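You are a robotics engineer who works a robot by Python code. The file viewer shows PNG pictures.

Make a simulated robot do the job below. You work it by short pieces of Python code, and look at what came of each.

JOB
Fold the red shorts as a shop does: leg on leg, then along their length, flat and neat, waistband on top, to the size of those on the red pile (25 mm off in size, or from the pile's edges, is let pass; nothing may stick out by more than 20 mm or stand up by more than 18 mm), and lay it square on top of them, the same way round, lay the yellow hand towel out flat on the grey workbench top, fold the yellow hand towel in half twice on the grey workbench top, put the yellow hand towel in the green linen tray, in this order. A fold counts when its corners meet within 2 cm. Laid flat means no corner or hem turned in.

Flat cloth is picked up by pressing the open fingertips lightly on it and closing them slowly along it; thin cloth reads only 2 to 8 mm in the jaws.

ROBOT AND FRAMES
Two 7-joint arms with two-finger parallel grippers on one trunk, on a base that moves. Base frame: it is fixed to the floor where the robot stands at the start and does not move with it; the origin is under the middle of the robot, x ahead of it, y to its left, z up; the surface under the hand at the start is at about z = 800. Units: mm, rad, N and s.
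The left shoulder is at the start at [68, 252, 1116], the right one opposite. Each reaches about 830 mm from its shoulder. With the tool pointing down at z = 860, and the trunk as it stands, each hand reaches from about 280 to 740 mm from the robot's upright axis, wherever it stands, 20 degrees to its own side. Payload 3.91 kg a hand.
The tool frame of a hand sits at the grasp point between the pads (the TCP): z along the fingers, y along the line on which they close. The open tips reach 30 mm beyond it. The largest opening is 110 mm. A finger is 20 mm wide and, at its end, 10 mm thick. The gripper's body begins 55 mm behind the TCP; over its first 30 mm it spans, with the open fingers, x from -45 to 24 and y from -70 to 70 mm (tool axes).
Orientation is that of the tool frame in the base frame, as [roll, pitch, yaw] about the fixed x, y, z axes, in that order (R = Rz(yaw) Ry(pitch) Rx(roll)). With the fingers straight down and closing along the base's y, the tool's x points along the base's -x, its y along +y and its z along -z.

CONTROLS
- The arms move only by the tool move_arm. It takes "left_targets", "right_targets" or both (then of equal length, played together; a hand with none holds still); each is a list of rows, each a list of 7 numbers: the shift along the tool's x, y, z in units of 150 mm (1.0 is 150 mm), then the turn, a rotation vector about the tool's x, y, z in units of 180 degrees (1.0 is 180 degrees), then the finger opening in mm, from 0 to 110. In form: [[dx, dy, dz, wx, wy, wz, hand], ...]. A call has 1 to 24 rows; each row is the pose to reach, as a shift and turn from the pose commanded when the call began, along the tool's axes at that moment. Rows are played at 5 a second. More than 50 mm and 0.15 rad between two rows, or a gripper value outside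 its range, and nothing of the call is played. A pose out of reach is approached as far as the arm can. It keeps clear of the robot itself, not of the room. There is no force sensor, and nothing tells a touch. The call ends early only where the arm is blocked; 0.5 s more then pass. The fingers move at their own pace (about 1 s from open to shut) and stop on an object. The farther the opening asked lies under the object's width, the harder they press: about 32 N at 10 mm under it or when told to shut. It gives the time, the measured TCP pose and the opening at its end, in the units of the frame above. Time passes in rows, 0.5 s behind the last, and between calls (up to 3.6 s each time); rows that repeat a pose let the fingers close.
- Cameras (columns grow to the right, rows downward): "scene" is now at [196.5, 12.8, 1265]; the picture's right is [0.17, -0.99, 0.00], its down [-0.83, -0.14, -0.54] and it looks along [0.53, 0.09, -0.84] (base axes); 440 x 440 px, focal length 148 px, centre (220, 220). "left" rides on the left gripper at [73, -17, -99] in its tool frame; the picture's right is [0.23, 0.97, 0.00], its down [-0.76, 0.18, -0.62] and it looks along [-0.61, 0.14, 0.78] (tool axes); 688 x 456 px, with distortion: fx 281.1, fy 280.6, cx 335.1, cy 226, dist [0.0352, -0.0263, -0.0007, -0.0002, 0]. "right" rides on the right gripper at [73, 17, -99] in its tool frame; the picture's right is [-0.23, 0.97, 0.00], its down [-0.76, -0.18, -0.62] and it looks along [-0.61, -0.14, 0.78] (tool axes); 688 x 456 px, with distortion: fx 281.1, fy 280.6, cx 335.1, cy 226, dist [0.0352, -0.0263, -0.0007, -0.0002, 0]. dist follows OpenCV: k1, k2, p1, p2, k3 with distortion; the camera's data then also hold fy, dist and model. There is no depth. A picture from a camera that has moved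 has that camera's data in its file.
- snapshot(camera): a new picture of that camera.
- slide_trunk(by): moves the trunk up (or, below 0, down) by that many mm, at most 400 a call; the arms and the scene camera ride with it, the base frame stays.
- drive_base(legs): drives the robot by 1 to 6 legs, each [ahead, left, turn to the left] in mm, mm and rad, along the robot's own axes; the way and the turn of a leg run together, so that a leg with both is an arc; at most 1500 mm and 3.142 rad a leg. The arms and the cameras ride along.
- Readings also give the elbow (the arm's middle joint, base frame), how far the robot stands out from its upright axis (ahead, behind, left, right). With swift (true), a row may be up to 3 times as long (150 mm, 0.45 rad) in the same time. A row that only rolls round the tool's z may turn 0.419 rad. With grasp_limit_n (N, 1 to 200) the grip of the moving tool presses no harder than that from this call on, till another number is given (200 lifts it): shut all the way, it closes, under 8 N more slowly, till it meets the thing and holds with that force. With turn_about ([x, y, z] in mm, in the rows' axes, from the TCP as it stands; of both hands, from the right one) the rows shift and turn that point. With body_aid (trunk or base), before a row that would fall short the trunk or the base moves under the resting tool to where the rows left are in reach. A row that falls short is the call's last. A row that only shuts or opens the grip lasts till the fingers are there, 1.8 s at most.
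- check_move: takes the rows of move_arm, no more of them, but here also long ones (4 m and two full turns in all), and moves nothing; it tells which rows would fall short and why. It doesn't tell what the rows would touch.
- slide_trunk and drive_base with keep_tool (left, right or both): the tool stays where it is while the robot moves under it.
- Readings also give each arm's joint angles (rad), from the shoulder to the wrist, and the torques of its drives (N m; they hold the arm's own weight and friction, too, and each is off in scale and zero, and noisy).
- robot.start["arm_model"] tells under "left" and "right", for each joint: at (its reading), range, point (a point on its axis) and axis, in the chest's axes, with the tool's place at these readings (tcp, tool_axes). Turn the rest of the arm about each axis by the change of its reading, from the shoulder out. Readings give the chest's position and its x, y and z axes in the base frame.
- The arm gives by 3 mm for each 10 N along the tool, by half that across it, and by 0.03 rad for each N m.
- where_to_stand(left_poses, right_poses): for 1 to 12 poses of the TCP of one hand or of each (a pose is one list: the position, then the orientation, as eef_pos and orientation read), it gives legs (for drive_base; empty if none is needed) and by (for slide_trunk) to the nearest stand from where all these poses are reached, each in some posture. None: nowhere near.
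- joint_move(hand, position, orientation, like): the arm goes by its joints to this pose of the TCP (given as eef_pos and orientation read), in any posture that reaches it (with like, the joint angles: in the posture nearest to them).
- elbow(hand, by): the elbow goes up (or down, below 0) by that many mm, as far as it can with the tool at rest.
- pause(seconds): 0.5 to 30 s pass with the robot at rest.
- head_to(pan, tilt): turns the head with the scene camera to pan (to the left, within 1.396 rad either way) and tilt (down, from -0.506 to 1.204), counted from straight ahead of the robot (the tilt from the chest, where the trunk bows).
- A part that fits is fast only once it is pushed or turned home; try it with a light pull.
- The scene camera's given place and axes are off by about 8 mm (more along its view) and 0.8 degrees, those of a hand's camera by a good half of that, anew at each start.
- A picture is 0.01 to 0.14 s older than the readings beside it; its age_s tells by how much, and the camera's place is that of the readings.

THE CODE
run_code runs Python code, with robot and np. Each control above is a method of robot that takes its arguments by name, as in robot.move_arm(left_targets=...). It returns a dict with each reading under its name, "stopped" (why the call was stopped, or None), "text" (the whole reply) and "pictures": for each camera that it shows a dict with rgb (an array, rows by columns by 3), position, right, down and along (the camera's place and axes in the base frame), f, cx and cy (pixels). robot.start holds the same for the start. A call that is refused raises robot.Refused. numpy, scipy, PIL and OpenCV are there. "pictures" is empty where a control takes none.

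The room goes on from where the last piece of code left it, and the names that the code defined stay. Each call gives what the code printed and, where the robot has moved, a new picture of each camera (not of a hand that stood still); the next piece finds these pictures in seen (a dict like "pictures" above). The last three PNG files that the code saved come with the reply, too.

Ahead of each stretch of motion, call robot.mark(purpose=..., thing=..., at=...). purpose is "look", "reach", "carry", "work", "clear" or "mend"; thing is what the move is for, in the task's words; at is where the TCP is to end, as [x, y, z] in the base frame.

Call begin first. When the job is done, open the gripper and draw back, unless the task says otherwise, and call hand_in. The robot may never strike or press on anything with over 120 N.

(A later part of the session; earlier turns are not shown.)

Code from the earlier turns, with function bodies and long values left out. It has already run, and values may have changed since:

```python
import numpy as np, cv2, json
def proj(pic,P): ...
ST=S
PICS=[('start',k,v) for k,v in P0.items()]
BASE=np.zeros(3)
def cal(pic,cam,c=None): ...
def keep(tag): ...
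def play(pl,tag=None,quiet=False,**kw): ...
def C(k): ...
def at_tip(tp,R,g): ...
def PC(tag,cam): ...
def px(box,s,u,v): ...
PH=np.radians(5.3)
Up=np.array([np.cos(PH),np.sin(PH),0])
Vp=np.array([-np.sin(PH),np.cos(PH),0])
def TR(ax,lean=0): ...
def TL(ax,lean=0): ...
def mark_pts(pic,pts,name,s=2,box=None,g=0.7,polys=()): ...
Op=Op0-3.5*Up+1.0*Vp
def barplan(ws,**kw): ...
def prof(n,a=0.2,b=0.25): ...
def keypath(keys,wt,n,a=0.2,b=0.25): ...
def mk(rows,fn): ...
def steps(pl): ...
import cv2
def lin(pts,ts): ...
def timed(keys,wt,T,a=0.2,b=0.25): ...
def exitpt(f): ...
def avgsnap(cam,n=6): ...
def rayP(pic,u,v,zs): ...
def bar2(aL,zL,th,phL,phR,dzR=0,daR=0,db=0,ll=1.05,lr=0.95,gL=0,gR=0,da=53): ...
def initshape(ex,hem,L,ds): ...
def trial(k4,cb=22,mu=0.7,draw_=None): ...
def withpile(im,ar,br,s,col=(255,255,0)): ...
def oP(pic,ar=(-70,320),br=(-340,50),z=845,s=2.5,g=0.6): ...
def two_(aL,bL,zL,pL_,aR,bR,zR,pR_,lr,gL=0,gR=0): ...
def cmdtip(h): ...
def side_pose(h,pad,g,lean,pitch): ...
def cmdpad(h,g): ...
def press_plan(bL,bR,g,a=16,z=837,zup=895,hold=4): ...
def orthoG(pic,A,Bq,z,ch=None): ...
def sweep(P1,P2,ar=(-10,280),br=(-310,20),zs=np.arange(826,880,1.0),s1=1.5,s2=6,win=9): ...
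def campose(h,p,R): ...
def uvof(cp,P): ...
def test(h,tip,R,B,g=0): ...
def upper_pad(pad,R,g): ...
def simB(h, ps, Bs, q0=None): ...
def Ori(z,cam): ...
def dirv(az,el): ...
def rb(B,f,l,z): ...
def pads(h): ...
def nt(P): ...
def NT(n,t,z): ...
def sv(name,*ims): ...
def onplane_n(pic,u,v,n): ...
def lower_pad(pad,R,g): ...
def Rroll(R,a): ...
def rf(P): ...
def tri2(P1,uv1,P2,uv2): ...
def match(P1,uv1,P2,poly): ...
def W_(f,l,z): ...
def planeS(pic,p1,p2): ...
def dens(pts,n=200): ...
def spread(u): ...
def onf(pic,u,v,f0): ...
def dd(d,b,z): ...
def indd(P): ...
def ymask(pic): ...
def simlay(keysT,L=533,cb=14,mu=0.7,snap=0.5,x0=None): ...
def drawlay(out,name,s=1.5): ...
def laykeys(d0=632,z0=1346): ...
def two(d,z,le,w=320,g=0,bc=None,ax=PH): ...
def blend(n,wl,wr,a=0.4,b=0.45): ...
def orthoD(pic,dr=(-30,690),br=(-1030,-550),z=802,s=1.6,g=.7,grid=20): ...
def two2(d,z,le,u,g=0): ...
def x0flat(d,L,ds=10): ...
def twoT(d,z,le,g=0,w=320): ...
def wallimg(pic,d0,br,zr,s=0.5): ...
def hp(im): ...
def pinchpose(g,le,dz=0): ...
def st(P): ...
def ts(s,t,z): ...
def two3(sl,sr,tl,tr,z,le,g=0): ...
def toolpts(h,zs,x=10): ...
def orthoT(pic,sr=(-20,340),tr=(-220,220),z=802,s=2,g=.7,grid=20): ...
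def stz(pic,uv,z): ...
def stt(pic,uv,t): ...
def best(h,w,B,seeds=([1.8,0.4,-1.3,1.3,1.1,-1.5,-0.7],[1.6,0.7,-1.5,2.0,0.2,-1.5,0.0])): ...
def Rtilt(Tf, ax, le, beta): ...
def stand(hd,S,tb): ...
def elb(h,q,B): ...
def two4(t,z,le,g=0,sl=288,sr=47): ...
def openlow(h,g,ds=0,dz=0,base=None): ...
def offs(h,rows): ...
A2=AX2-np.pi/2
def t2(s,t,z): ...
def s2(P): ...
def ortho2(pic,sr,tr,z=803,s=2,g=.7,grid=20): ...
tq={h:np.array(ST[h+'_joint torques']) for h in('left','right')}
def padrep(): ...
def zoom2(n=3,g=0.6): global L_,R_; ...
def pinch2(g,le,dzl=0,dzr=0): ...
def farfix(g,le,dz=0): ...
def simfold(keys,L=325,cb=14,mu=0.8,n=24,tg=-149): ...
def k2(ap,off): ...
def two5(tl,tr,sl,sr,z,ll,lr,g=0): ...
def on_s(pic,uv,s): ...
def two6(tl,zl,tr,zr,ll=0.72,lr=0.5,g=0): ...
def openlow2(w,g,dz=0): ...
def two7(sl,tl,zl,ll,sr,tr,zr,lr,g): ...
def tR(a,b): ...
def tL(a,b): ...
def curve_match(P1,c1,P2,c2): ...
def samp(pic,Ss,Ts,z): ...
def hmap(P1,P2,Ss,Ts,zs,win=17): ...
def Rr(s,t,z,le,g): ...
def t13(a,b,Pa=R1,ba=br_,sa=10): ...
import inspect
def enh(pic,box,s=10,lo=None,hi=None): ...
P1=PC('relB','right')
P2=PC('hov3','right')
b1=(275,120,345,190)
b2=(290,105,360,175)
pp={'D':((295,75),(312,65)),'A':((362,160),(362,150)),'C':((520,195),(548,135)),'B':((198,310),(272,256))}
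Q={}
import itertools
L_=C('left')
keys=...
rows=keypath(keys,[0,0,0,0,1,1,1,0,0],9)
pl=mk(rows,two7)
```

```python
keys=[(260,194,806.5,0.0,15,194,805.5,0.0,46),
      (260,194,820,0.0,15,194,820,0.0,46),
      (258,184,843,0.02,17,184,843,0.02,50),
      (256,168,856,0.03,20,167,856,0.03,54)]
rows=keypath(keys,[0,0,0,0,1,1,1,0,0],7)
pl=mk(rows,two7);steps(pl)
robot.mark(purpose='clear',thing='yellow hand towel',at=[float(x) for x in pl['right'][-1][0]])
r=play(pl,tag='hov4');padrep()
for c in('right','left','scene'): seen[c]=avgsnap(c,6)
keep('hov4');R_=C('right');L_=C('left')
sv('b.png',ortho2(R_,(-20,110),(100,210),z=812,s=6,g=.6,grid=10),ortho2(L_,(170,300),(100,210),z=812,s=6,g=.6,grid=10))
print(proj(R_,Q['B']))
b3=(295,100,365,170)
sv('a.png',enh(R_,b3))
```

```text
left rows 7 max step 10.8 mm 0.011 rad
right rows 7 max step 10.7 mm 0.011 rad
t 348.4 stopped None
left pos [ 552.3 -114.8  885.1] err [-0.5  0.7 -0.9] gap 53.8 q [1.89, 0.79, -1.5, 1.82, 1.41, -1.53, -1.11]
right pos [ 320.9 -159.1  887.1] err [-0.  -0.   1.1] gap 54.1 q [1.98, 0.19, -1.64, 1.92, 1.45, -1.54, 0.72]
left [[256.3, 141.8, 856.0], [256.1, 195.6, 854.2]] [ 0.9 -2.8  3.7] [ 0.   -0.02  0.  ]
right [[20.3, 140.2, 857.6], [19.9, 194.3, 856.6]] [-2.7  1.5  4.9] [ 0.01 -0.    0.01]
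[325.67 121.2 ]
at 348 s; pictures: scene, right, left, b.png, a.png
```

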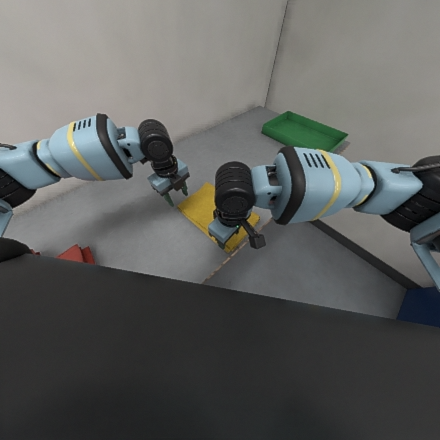

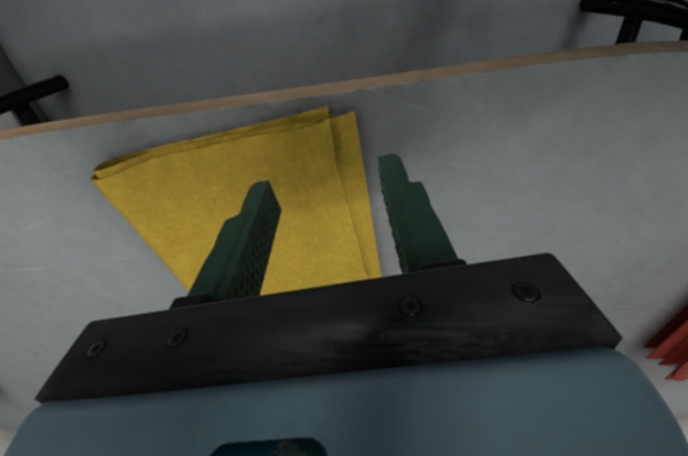

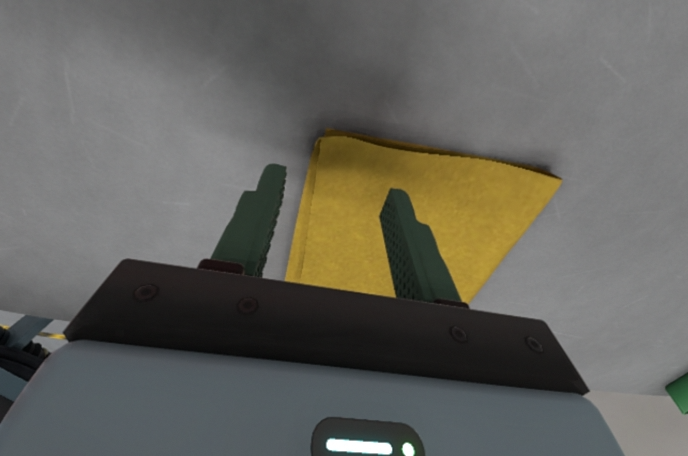

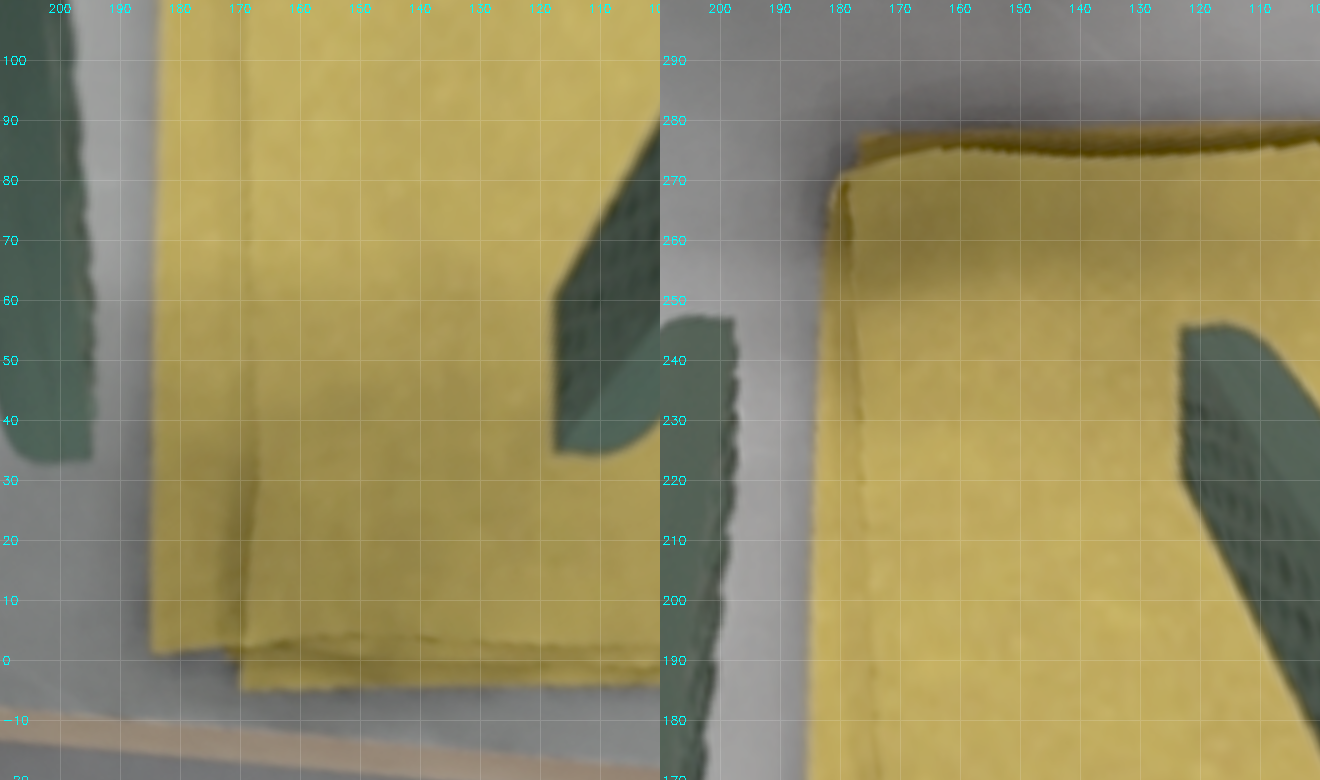

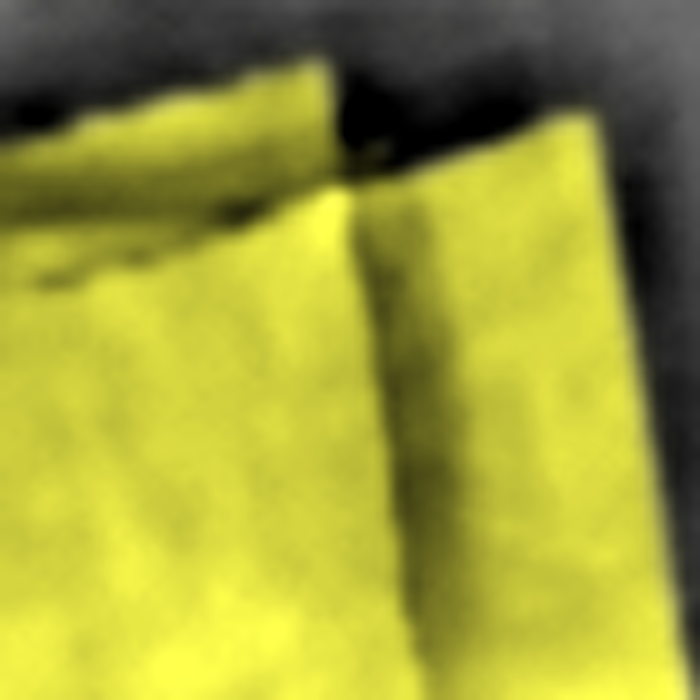

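```python
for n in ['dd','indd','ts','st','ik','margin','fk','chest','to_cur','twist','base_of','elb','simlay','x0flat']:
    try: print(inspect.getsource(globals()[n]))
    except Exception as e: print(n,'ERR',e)
print(indd([44,109,0]),indd([430,-1080,0]),indd([265,510,0]),indd([-100,-600,0]))
print(ST['text'])
print(sorted(set(t for t,k,v in PICS if t and k=='scene')))
```

```text
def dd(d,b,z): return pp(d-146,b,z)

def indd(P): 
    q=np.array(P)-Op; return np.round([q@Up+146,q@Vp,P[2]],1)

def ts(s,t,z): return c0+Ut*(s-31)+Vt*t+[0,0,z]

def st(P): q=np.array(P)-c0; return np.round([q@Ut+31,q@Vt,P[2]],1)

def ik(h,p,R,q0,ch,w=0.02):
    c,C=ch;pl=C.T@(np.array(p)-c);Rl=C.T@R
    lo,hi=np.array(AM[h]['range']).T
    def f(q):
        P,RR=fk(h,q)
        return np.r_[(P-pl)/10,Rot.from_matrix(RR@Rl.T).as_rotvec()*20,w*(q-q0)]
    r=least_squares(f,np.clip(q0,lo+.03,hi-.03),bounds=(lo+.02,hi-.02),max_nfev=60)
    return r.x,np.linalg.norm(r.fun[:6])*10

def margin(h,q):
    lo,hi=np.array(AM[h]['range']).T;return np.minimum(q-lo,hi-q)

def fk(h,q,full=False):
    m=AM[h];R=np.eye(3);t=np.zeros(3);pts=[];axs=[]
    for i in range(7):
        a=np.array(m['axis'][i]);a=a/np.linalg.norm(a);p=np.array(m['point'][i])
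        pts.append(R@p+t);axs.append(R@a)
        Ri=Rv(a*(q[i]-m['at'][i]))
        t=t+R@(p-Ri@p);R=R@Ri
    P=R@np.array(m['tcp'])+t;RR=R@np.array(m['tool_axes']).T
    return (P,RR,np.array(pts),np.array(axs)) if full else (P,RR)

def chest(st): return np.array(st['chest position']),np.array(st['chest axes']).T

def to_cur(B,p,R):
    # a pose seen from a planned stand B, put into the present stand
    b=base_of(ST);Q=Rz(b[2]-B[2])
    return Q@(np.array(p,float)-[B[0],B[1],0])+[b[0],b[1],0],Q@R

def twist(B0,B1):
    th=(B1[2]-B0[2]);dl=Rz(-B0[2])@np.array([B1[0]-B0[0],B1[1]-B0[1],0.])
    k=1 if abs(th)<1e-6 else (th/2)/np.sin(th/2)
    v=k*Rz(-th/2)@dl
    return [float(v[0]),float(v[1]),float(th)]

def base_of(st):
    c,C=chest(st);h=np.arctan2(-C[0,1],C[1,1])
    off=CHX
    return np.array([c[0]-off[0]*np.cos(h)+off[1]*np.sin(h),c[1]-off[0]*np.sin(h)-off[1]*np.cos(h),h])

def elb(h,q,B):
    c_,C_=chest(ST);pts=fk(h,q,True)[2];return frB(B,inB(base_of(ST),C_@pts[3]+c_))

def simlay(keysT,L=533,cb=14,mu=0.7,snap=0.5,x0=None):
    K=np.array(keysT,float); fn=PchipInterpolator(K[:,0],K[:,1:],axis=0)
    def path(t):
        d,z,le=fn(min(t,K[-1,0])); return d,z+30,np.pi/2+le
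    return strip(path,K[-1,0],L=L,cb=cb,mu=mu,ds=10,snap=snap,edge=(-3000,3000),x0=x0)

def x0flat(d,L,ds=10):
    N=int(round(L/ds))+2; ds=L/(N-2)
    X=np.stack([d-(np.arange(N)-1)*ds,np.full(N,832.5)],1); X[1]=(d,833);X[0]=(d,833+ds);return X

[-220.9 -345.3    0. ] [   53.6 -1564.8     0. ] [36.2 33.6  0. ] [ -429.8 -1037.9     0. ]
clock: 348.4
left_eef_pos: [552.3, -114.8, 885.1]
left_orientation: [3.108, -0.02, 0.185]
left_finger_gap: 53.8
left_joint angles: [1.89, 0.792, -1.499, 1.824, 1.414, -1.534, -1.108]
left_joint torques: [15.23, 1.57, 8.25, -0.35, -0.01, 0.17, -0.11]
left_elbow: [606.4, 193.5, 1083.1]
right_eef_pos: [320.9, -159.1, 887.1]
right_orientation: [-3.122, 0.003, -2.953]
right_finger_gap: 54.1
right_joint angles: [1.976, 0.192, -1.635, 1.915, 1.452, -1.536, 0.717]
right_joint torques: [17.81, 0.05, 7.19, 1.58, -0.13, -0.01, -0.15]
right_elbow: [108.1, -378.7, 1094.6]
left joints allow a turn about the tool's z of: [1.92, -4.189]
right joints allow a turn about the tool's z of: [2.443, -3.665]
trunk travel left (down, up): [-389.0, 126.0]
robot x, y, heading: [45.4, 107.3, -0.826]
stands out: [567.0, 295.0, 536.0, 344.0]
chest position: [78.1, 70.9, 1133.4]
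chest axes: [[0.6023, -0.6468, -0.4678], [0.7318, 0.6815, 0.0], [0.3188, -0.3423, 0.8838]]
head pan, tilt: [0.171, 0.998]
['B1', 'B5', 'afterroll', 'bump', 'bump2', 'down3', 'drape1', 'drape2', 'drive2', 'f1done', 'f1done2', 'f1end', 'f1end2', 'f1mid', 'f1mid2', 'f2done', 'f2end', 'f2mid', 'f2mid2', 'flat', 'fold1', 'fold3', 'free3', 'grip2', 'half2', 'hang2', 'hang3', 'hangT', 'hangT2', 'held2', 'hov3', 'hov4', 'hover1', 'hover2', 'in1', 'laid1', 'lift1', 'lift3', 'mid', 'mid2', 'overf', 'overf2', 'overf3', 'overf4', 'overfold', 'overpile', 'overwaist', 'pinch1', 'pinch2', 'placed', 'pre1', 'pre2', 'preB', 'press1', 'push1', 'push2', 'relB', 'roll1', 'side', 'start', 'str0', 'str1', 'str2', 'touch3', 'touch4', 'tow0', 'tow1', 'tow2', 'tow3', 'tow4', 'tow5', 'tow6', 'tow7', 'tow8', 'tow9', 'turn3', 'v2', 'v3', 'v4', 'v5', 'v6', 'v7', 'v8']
at 348 s; pictures: none, as the robot has not moved
```

```python
for i,(t,k,v) in enumerate(PICS):
    a=v['rgb'].astype(int);m=(a[...,2]>a[...,0]+25)&(a[...,2]>a[...,1]+15)&(a[...,0]<60)
    if m.sum()>1500: print(i,t,k,m.sum(),indd(v['position']),np.round(v['along'],2))
```

```text
3 B1 scene 3173 [ -81.7 -399.4 1265. ] [ 0.38 -0.38 -0.84]
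4 B1 right 26004 [-429.4 -617.2 1147.9] [ 0.23 -0.58 -0.78]
12 lift1 scene 2683 [ -81.4 -397.8 1268.1] [ 0.38 -0.38 -0.84]
56 overfold left 4980 [ 167.4    9.4 1019.3] [ 0.2  -0.59 -0.78]
59 roll1 left 6608 [151.7   8.1 973.1] [ 0.19 -0.59 -0.78]
62 afterroll left 4222 [ 324.6   15.1 1076. ] [ 0.19 -0.59 -0.79]
68 side left 1646 [357.5 143.8 940.5] [ 0.66 -0.55 -0.52]
206 f1done2 left 2342 [ 214.7 -555.   993.8] [-0.12 -0.61 -0.79]
at 348 s; pictures: none, as the robot has not moved
```

```python
def floorgrid(pic,s=2,z=0,g=.55):
    polys=[[dd(d,-400,z),dd(d,-1700,z)] for d in range(-900,200,100)]+[[dd(-900,b,z),dd(100,b,z)] for b in range(-1700,-300,100)]
    im=mark_pts(pic,[dd(0,-1000,z),dd(-500,-1000,z)],None,s=s,g=g,polys=polys);return im
p4=cal(PICS[4][2],'right');p3=cal(PICS[3][2],'scene')
floorgrid(p4).save('a.png');floorgrid(p3).save('b.png');floorgrid(C('scene')).save('c.png')
```

```text
Traceback (most recent call last):
  File "code290", line 5, in <module>
    floorgrid(p4).save('a.png');floorgrid(p3).save('b.png');floorgrid(C('scene')).save('c.png')
    ~~~~~~~~~^^^^
  File "code290", line 2, in floorgrid
    polys=[[dd(d,-400,z),dd(d,-1700,z)] for d in range(-900,200,100)]+[[dd(-900,b,z),dd(100,b,z)] for b in range(-1700,-300,100)]
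            ~~^^^^^^^^^^
  File "code202", line 1, in dd
    def dd(d,b,z): return pp(d-146,b,z)
                          ~~^^^^^^^^^^^
TypeError: 'dict' object is not callable
at 348 s; pictures: none, as the robot has not moved
```

```python
def pp(u,v,z): return Op+Up*u+Vp*v+np.array([0,0,z])
print(indd(dd(100,-500,800)),Op)
floorgrid(p4).save('a.png');floorgrid(p3).save('b.png');floorgrid(C('scene')).save('c.png')
```

```text
[ 100. -500.  800.] [377.42 486.67   0.  ]
at 348 s; pictures: a.png, b.png, c.png
```

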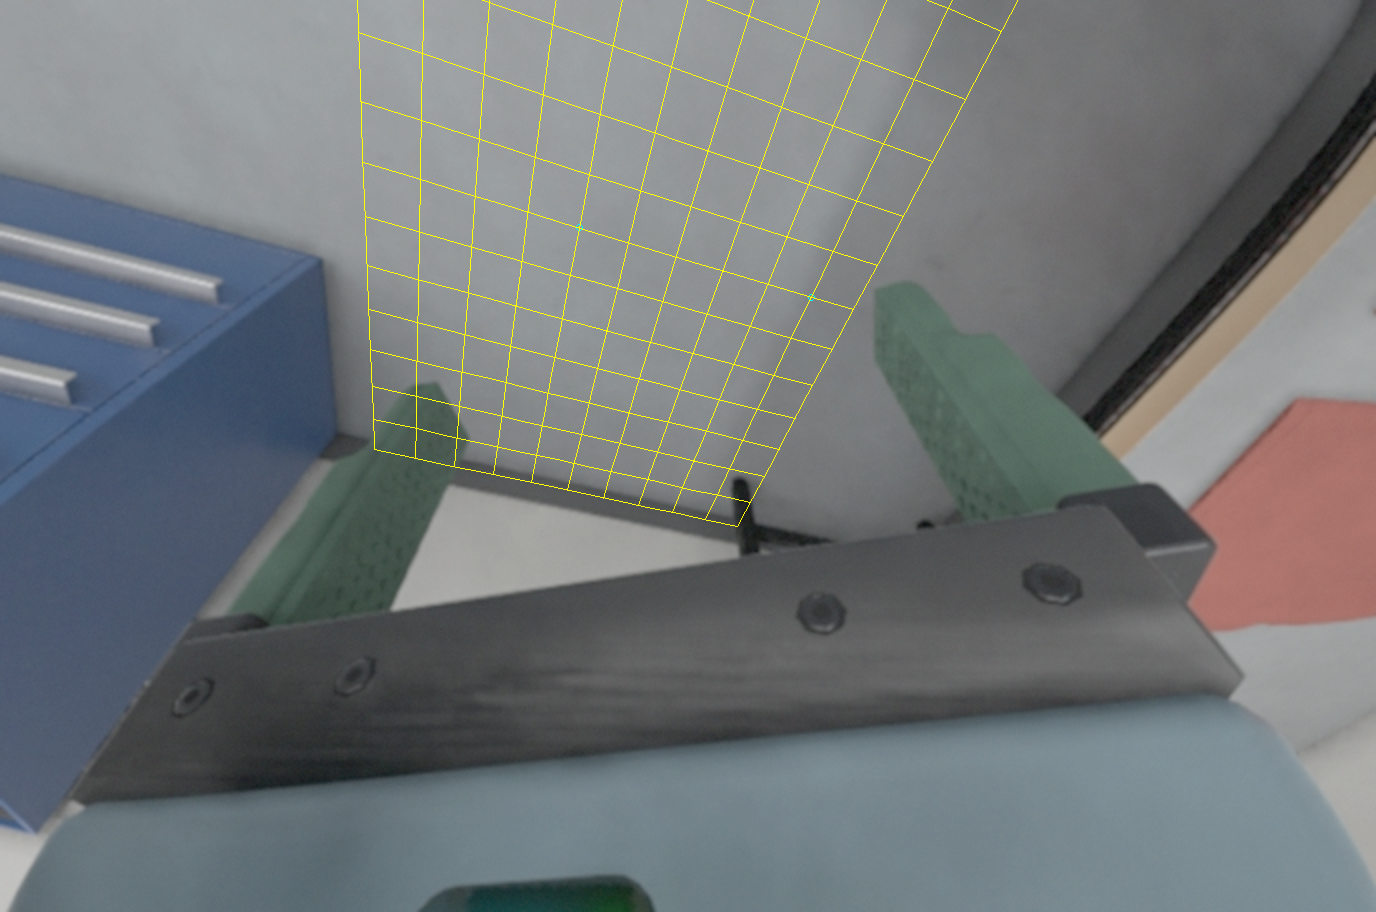

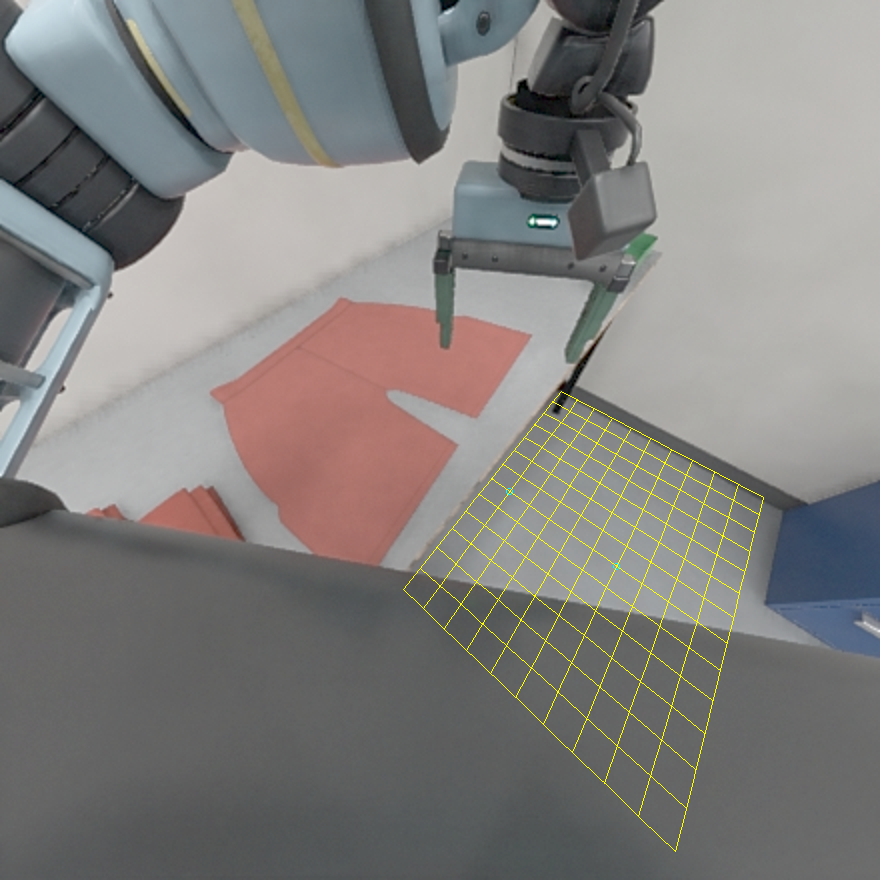

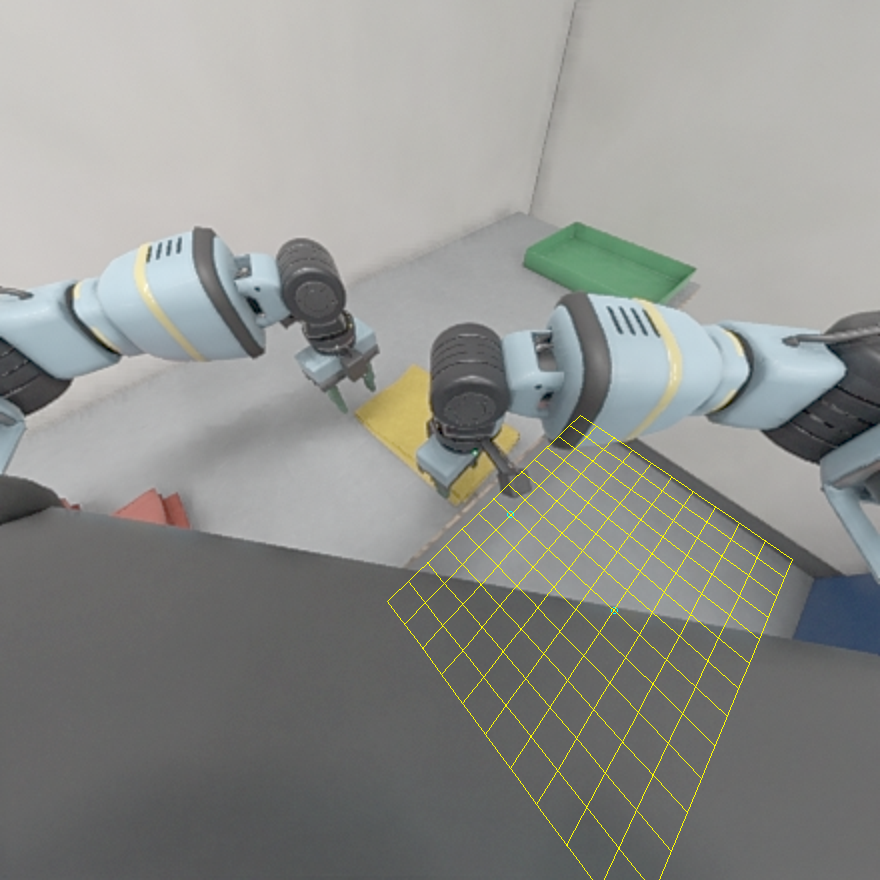

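```python
S_=C('scene')
im=mark_pts(S_,[dd(d,b,845) for d in(33,412) for b in(-1290,-1555)]+[dd(d,b,800) for d in(33,412) for b in(-1290,-1555)],'a.png',s=10,box=(250,95,360,175),g=.6)
for i,(t,k,v) in enumerate(PICS):
    a=v['rgb'].astype(int);m=(a[...,1]>a[...,0]+35)&(a[...,1]>a[...,2]+25)
    if m.sum()>1500 and i>150: print(i,t,k,m.sum(),indd(v['position']))
```

```text
174 hang3 scene 4069 [  17.2 -781.7 1270. ]
176 hang3 left 3391 [ 265.6 -562.5 1516.6]
177 mid scene 3538 [  18.  -781.8 1267.8]
180 mid2 scene 5285 [-229.6 -795.7 1272.9]
183 flat scene 5434 [-229.7 -795.8 1273.4]
186 pre1 scene 2184 [ 103.  -789.6 1273.6]
192 f1mid2 scene 1858 [-204.4 -803.3 1273.1]
195 f1end scene 5585 [-204.3 -803.3 1273.3]
198 f1end2 scene 5583 [-204.3 -803.3 1273.2]
201 f1done scene 5571 [-204.2 -803.2 1272.8]
208 pre2 right 4006 [ -11.5 -948.8  994.9]
209 pre2 left 8272 [ 373.  -896.3  993.8]
211 f2mid right 10970 [ -33.3 -817.3 1018.4]
212 f2mid left 12077 [ 361.6 -762.6 1009.4]
214 f2mid2 right 12372 [ -31.3 -807.6 1024.6]
215 f2mid2 left 12502 [ 354.9 -751.8 1013.1]
216 f2end scene 2103 [ -91.5 -492.  1275.3]
217 f2end right 5899 [ -51.5 -612.4  938.4]
218 f2end left 4583 [ 348.6 -553.3  917.9]
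219 f2done scene 1689 [ -91.1 -492.3 1273.9]
221 f2done left 2385 [ 347.7 -555.7  993.6]
222 f2done scene 1693 [ -91.1 -492.3 1273.9]
224 f2done left 2483 [ 347.7 -555.7  993.6]
225 v2 scene 1690 [ -91.1 -492.3 1273.9]
228 v3 scene 1974 [ -91.1 -492.4 1273.9]
231 v4 scene 2088 [ -91.6 -491.7 1275.8]
234 v5 scene 2095 [ -91.6 -491.7 1275.8]
237 v6 scene 2095 [ -91.6 -491.7 1275.8]
240 v7 scene 2100 [ -91.6 -491.7 1275.8]
243 v8 scene 2096 [ -91.5 -491.7 1275.8]
244 v8 right 2236 [ -46.9 -590.6  941.8]
246 held2 scene 2088 [ -91.5 -491.9 1275.5]
247 held2 right 2110 [ -46.9 -590.6  941.8]
249 relB scene 2088 [ -91.5 -491.9 1275.5]
250 relB right 1587 [ -50.4 -575.2  940.4]
252 hov3 scene 2086 [ -91.5 -491.8 1275.5]
255 hov3 scene 2053 [ -91.6 -492.  1275.4]
258 hov4 scene 1833 [ -91.2 -492.3 1274.1]
at 348 s; pictures: a.png
```

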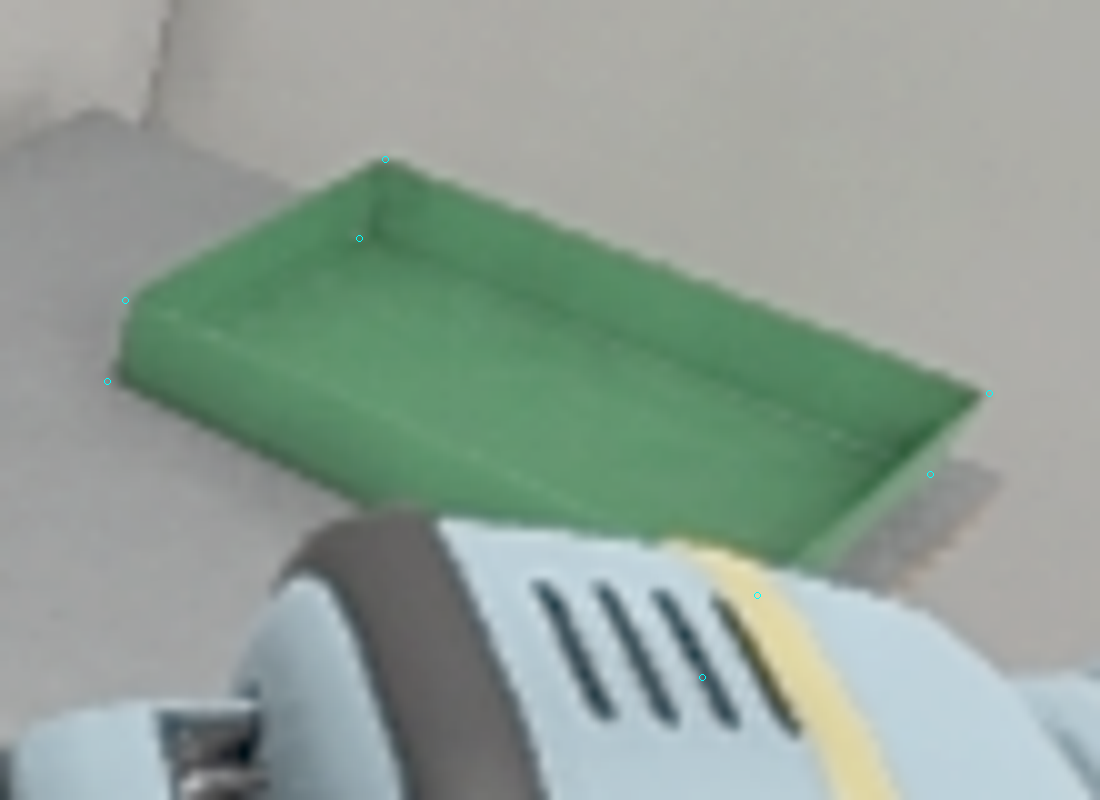

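```python
A3=PH-np.pi/2
TY=[82,-1523]
def ty(s,t,z): return dd(TY[0]+s,TY[1]+t,z)
def sy(P): q=indd(P);return np.round([q[0]-TY[0],q[1]-TY[1],q[2]],1)
def two8(sl,tl,zl,ll,sr,tr,zr,lr,g): return at_tip(ty(sl,tl,zl),TL(A3,ll),g),at_tip(ty(sr,tr,zr),TR(A3,lr),g)
def standD(d,b,hd): P=dd(d,b,0);return np.array([P[0],P[1],PH+np.radians(hd)])
print(np.degrees(BASE[2]-PH),indd([*BASE[:2],0]))
lay=[(256,15,1015,0.05,20,15,1015,0.05,0),(256,20,945,0.08,20,20,945,0.08,0),(256,80,880,0.15,20,80,880,0.15,0),(256,140,808,0.1,20,140,808,0.1,0),(256,165,860,0.05,20,165,860,0.05,50)]
pl=mk(lay,two8)
for hd in(-50,-55,-60):
  for b in(-1020,-1060,-1100):
    B=standD(-218,b,hd);print('---',hd,b)
    for h in('left','right'):
        res=simB(h,pl[h],B);qs=np.array([q for q,e in res])
        print(h,'err',np.round([e for q,e in res],0),'q4',qs[:,3].round(2),'q6',qs[:,5].round(2),'elb',indd(elb(h,qs[0],B)),indd(elb(h,qs[3],B)))
```

```text
-52.338322921316546 [-220.7 -344.8    0. ]
--- -50 -1020
left err [24. 11. 35. 59. 72.] q4 [0.19 0.19 0.05 0.05 0.05] q6 [-1.61 -1.53 -1.52 -1.52 -1.68] elb [  176.6 -1200.4  1179.4] [  192.1 -1190.8  1065.7]
right err [0. 0. 0. 0. 0.] q4 [1.29 1.37 1.54 1.57 1.62] q6 [-1.76 -1.66 -1.59 -1.51 -1.58] elb [ -200.2 -1519.7  1176.2] [ -170.8 -1499.5  1067.5]
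--- -50 -1060
left err [0. 0. 0. 0. 0.] q4 [0.29 0.68 1.22 1.4  1.5 ] q6 [-1.71 -1.6  -1.46 -1.39 -1.52] elb [  198.9 -1227.1  1179.8] [  330.1 -1054.2  1058.5]
right err [0. 0. 0. 0. 0.] q4 [1.39 1.47 1.6  1.61 1.66] q6 [-1.76 -1.66 -1.6  -1.51 -1.58] elb [ -195.5 -1556.6  1178. ] [ -154.8 -1527.   1068.6]
--- -50 -1100
left err [0. 0. 0. 0. 0.] q4 [0.85 1.01 1.41 1.56 1.64] q6 [-1.78 -1.65 -1.51 -1.43 -1.56] elb [  273.5 -1204.5  1160.5] [  338.3 -1053.1  1047.1]
right err [0. 0. 0. 0. 0.] q4 [1.47 1.54 1.65 1.64 1.68] q6 [-1.76 -1.67 -1.61 -1.52 -1.58] elb [ -186.6 -1590.9  1178.7] [ -137.5 -1551.3  1068.3]
--- -55 -1020
left err [ 8.  4. 51. 75. 88.] q4 [0.19 0.05 0.05 0.05 0.05] q6 [-1.72 -1.59 -1.59 -1.59 -1.75] elb [  186.2 -1220.6  1180.9] [  205.3 -1210.8  1075.4]
right err [0. 0. 0. 0. 0.] q4 [1.14 1.24 1.43 1.47 1.52] q6 [-1.75 -1.64 -1.58 -1.49 -1.56] elb [ -201.6 -1494.9  1179.3] [ -179.8 -1479.2  1070.1]
--- -55 -1060
left err [0. 0. 0. 0. 0.] q4 [0.72 0.91 1.35 1.51 1.6 ] q6 [-1.76 -1.63 -1.49 -1.4  -1.54] elb [  262.9 -1205.6  1166.4] [  344.1 -1053.7  1054.4]
right err [0. 0. 0. 0. 0.] q4 [1.26 1.35 1.5  1.51 1.56] q6 [-1.75 -1.65 -1.59 -1.5  -1.57] elb [ -199.5 -1533.4  1179.4] [ -166.2 -1507.6  1069.6]
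--- -55 -1100
left err [0. 0. 0. 0. 0.] q4 [1.03 1.17 1.52 1.66 1.74] q6 [-1.8  -1.67 -1.5  -1.41 -1.55] elb [  301.3 -1201.5  1153.7] [  351.5 -1053.8  1053. ]
right err [0. 0. 0. 0. 0.] q4 [1.35 1.43 1.55 1.55 1.59] q6 [-1.75 -1.66 -1.6  -1.51 -1.57] elb [ -193.1 -1568.8  1180. ] [ -150.7 -1532.9  1069.7]
--- -60 -1020
left err [0. 0. 0. 0. 0.] q4 [0.55 0.79 1.28 1.46 1.55] q6 [-1.73 -1.6  -1.45 -1.36 -1.5 ] elb [  243.6 -1209.6  1173.8] [  347.3 -1054.9  1064.8]
right err [0. 0. 0. 0. 0.] q4 [0.98 1.1  1.31 1.36 1.42] q6 [-1.74 -1.63 -1.56 -1.48 -1.55] elb [ -200.3 -1466.1  1180.7] [ -188.  -1456.9  1071. ]
--- -60 -1060
left err [0. 0. 0. 0. 0.] q4 [0.94 1.08 1.47 1.61 1.7 ] q6 [-1.76 -1.62 -1.46 -1.36 -1.5 ] elb [  294.4 -1199.8  1163.8] [  357.8 -1055.7  1067.1]
right err [0. 0. 0. 0. 0.] q4 [1.12 1.22 1.39 1.41 1.47] q6 [-1.74 -1.64 -1.58 -1.49 -1.56] elb [ -201.7 -1507.2  1180.6] [ -176.5 -1486.5  1070.7]
--- -60 -1100
left err [0. 0. 0. 0. 0.] q4 [1.18 1.3  1.62 1.75 1.83] q6 [-1.8  -1.66 -1.48 -1.37 -1.51] elb [  322.8 -1200.4  1151.1] [  362.6 -1055.8  1065.4]
right err [0. 0. 0. 0. 0.] q4 [1.23 1.31 1.45 1.45 1.5 ] q6 [-1.75 -1.65 -1.59 -1.5  -1.57] elb [ -198.2 -1544.4  1180.8] [ -163.  -1513.1  1070.7]
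at 348 s; pictures: none, as the robot has not moved
```

```python
Ni={'left':t2(256,144,802.5),'right':t2(20,141,802.0)}
def pinch4(g,le,dzl=0,dzr=0,A=None,N=None):
    A=A2 if A is None else A;N=N or Ni;out=[];Fv=np.array([np.cos(A),np.sin(A),0])
    for h,Tf,dz in(('left',TL,dzl),('right',TR,dzr)):
        R=Tf(A,le); y=-R[:,1]*np.sign(R[:,1]@Fv); out.append(at_tip(N[h]+y*max(g,5)/2+[0,0,dz],R,g))
    return out
for h in('left','right'): tq[h]=np.array(ST[h+'_joint torques'])
wl,wr=pinch4(52,0.06)
print(s2(wl[0]+30*wl[1][:,2]),s2(wr[0]+30*wr[1][:,2]))
robot.mark(purpose='reach',thing='folded yellow hand towel',at=[float(x) for x in wr[0]])
pl=blend(8,wl,wr,0.3,0.6);steps(pl)
r=play(pl,tag='p4a');padrep();zoom2()
```

```text
[256.  170.  800.9] [ 20.  167.  800.4]
left rows 8 max step 10.2 mm 0.006 rad
right rows 8 max step 10.3 mm 0.006 rad
t 350.5 stopped None
left pos [ 553.3 -113.9  832.6] err [ 1.  -1.2  1.7] gap 53.2 q [1.79, 0.8, -1.52, 1.81, 1.31, -1.42, -1.12]
right pos [ 317.8 -158.4  833.1] err [-2.9 -0.2  2.7] gap 52.5 q [1.9, 0.18, -1.72, 1.89, 1.31, -1.48, 0.74]
left [[257.2, 142.0, 804.3], [257.1, 195.1, 801.0]] [1.5 2.  4.5] [-0.   -0.01  0.  ]
right [[17.5, 141.2, 804.7], [17.1, 193.6, 801.6]] [ 0.6 -3.1  1. ] [ 0.   -0.01  0.01]
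at 351 s; pictures: scene, right, left, a.png
```

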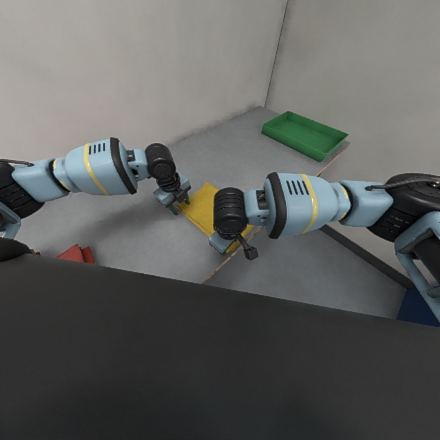

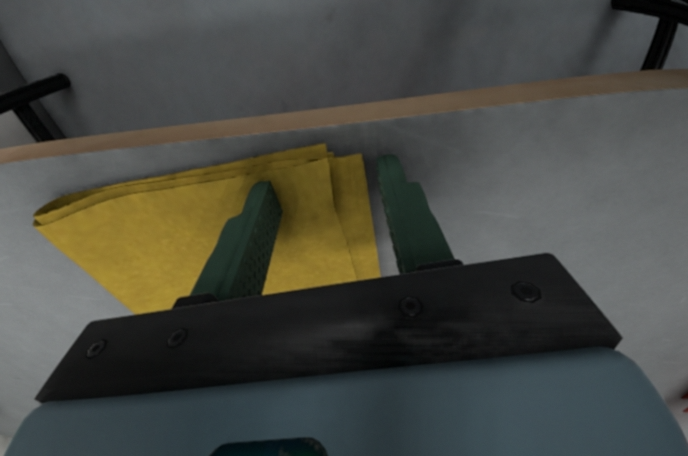

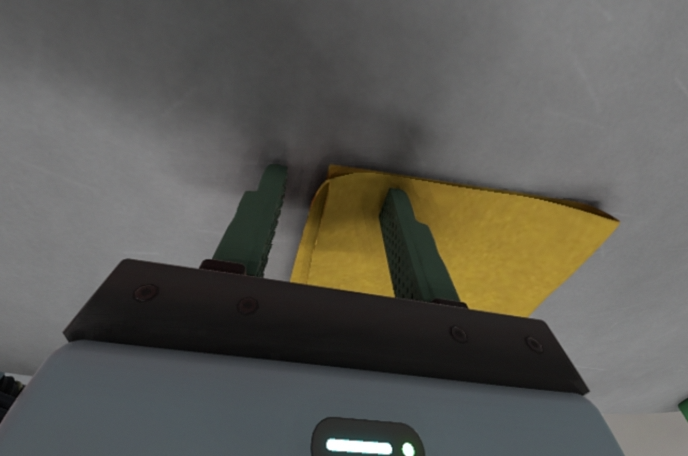

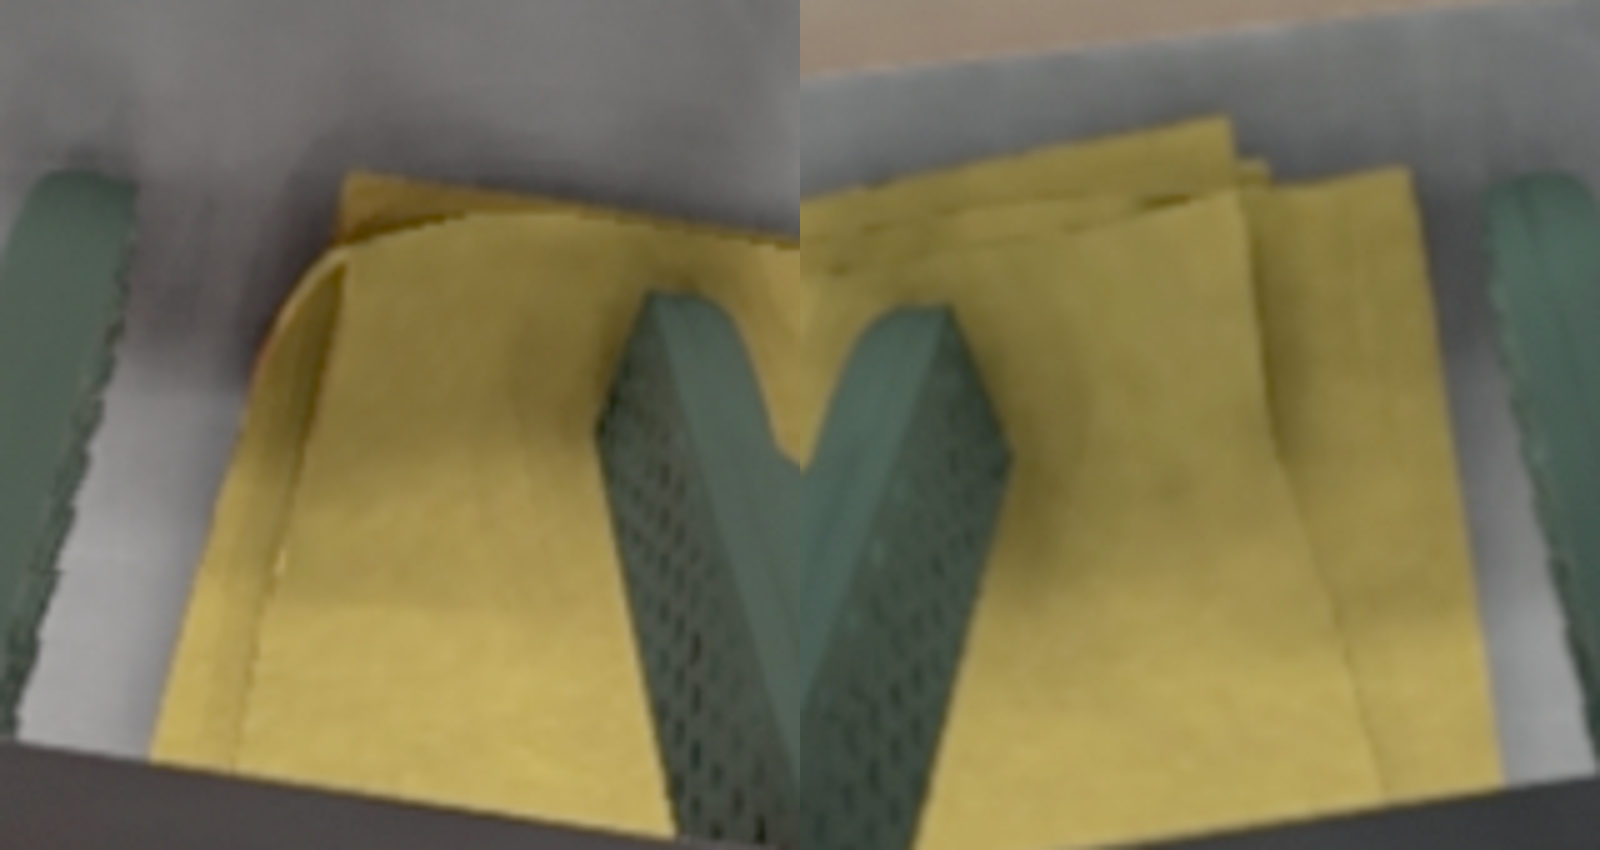

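```python
Ni={'left':t2(256,144,800.3),'right':t2(20,141,799.5)}
gs=[52,52,48,44,40,36,32,28,28]
ws=[pinch4(g,le) for g,le in zip(gs,[0.045,0.035,0.035,0.038,0.04,0.045,0.05,0.055,0.055])]
pl={'left':[w[0] for w in ws],'right':[w[1] for w in ws]};steps(pl)
robot.mark(purpose='reach',thing='folded yellow hand towel',at=[float(x) for x in pinch4(0,0.06)[1][0]])
r=play(pl,tag='p4b');padrep();zoom2()
```

```text
left rows 9 max step 2.0 mm 0.015 rad
right rows 9 max step 2.1 mm 0.015 rad
t 352.4 stopped None
left pos [ 554.7 -124.7  832.5] err [ 0.2 -0.1  3. ] gap 26.8 q [1.79, 0.77, -1.52, 1.77, 1.32, -1.42, -1.13]
right pos [ 321.8 -166.6  834. ] err [-1.1  3.6  5.3] gap 28.2 q [1.9, 0.19, -1.72, 1.87, 1.32, -1.48, 0.7]
left [[256.5, 144.2, 803.4], [256.6, 170.9, 801.7]] [1.5 1.  3.9] [-0.01 -0.01  0.  ]
right [[19.6, 144.6, 804.8], [19.4, 172.8, 803.3]] [-0.6 -0.1  6.4] [0.   0.   0.01]
at 352 s; pictures: scene, right, left, a.png
```

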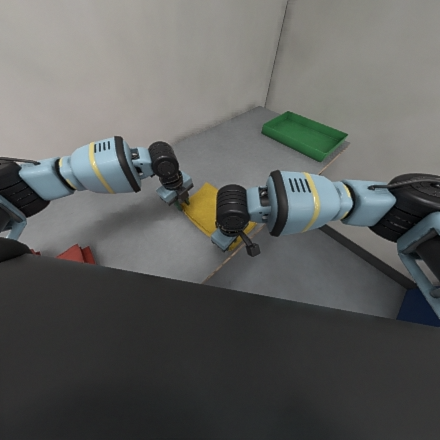

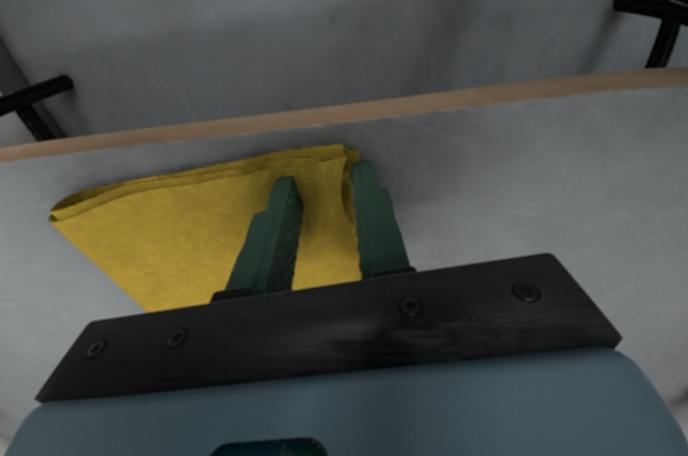

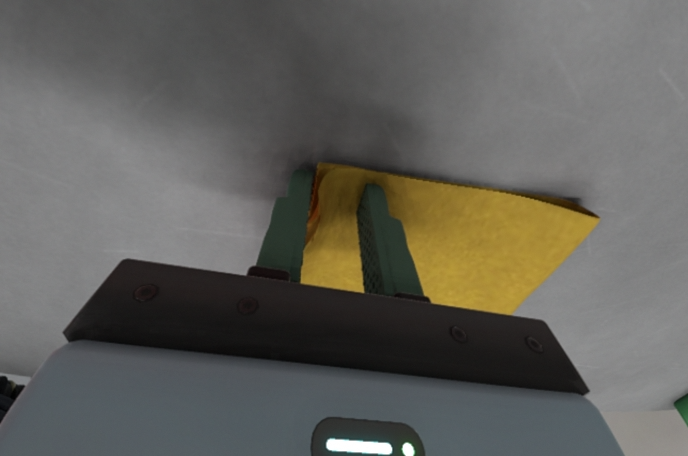

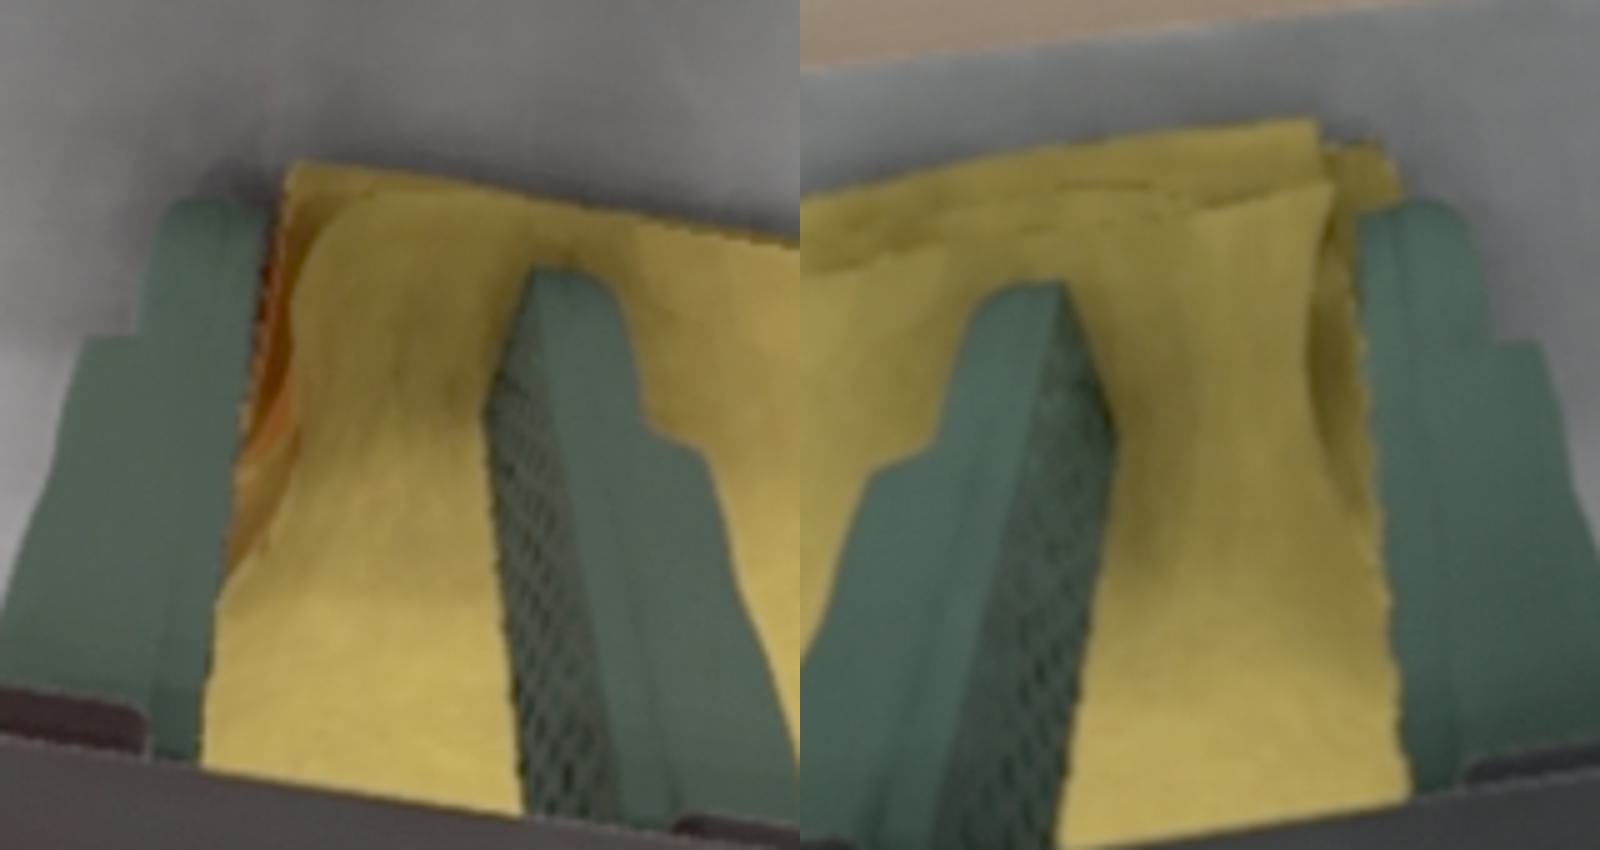

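```python
def pinch4b(g,ll,lr): return pinch4(g,ll)[0],pinch4(g,lr)[1]
seq=[(28,0.08,0.10),(28,0.09,0.125),(28,0.09,0.125),(25,0.095,0.135),(22,0.10,0.145),(18.5,0.11,0.16),(18.5,0.11,0.16)]
ws=[pinch4b(*x) for x in seq]
pl={'left':[w[0] for w in ws],'right':[w[1] for w in ws]};steps(pl)
r=play(pl,tag='p4c');padrep();zoom2()
```

```text
left rows 7 max step 1.5 mm 0.025 rad
right rows 7 max step 1.5 mm 0.045 rad
t 353.9 stopped None
left pos [ 555.5 -126.1  831.7] err [0.4 1.6 2.6] gap 19.9 q [1.8, 0.78, -1.54, 1.79, 1.3, -1.37, -1.12]
right pos [ 321.9 -169.2  833.1] err [-1.3  2.7  5.5] gap 18.3 q [1.93, 0.15, -1.76, 1.89, 1.27, -1.51, 0.77]
left [[257.1, 144.8, 803.0], [257.1, 164.6, 800.8]] [-0.6  6.4 10.4] [ 0.   -0.01  0.  ]
right [[19.4, 144.2, 804.8], [19.3, 162.3, 802.1]] [1.4 2.2 6.6] [ 0.01 -0.    0.01]
at 354 s; pictures: scene, right, left, a.png
```

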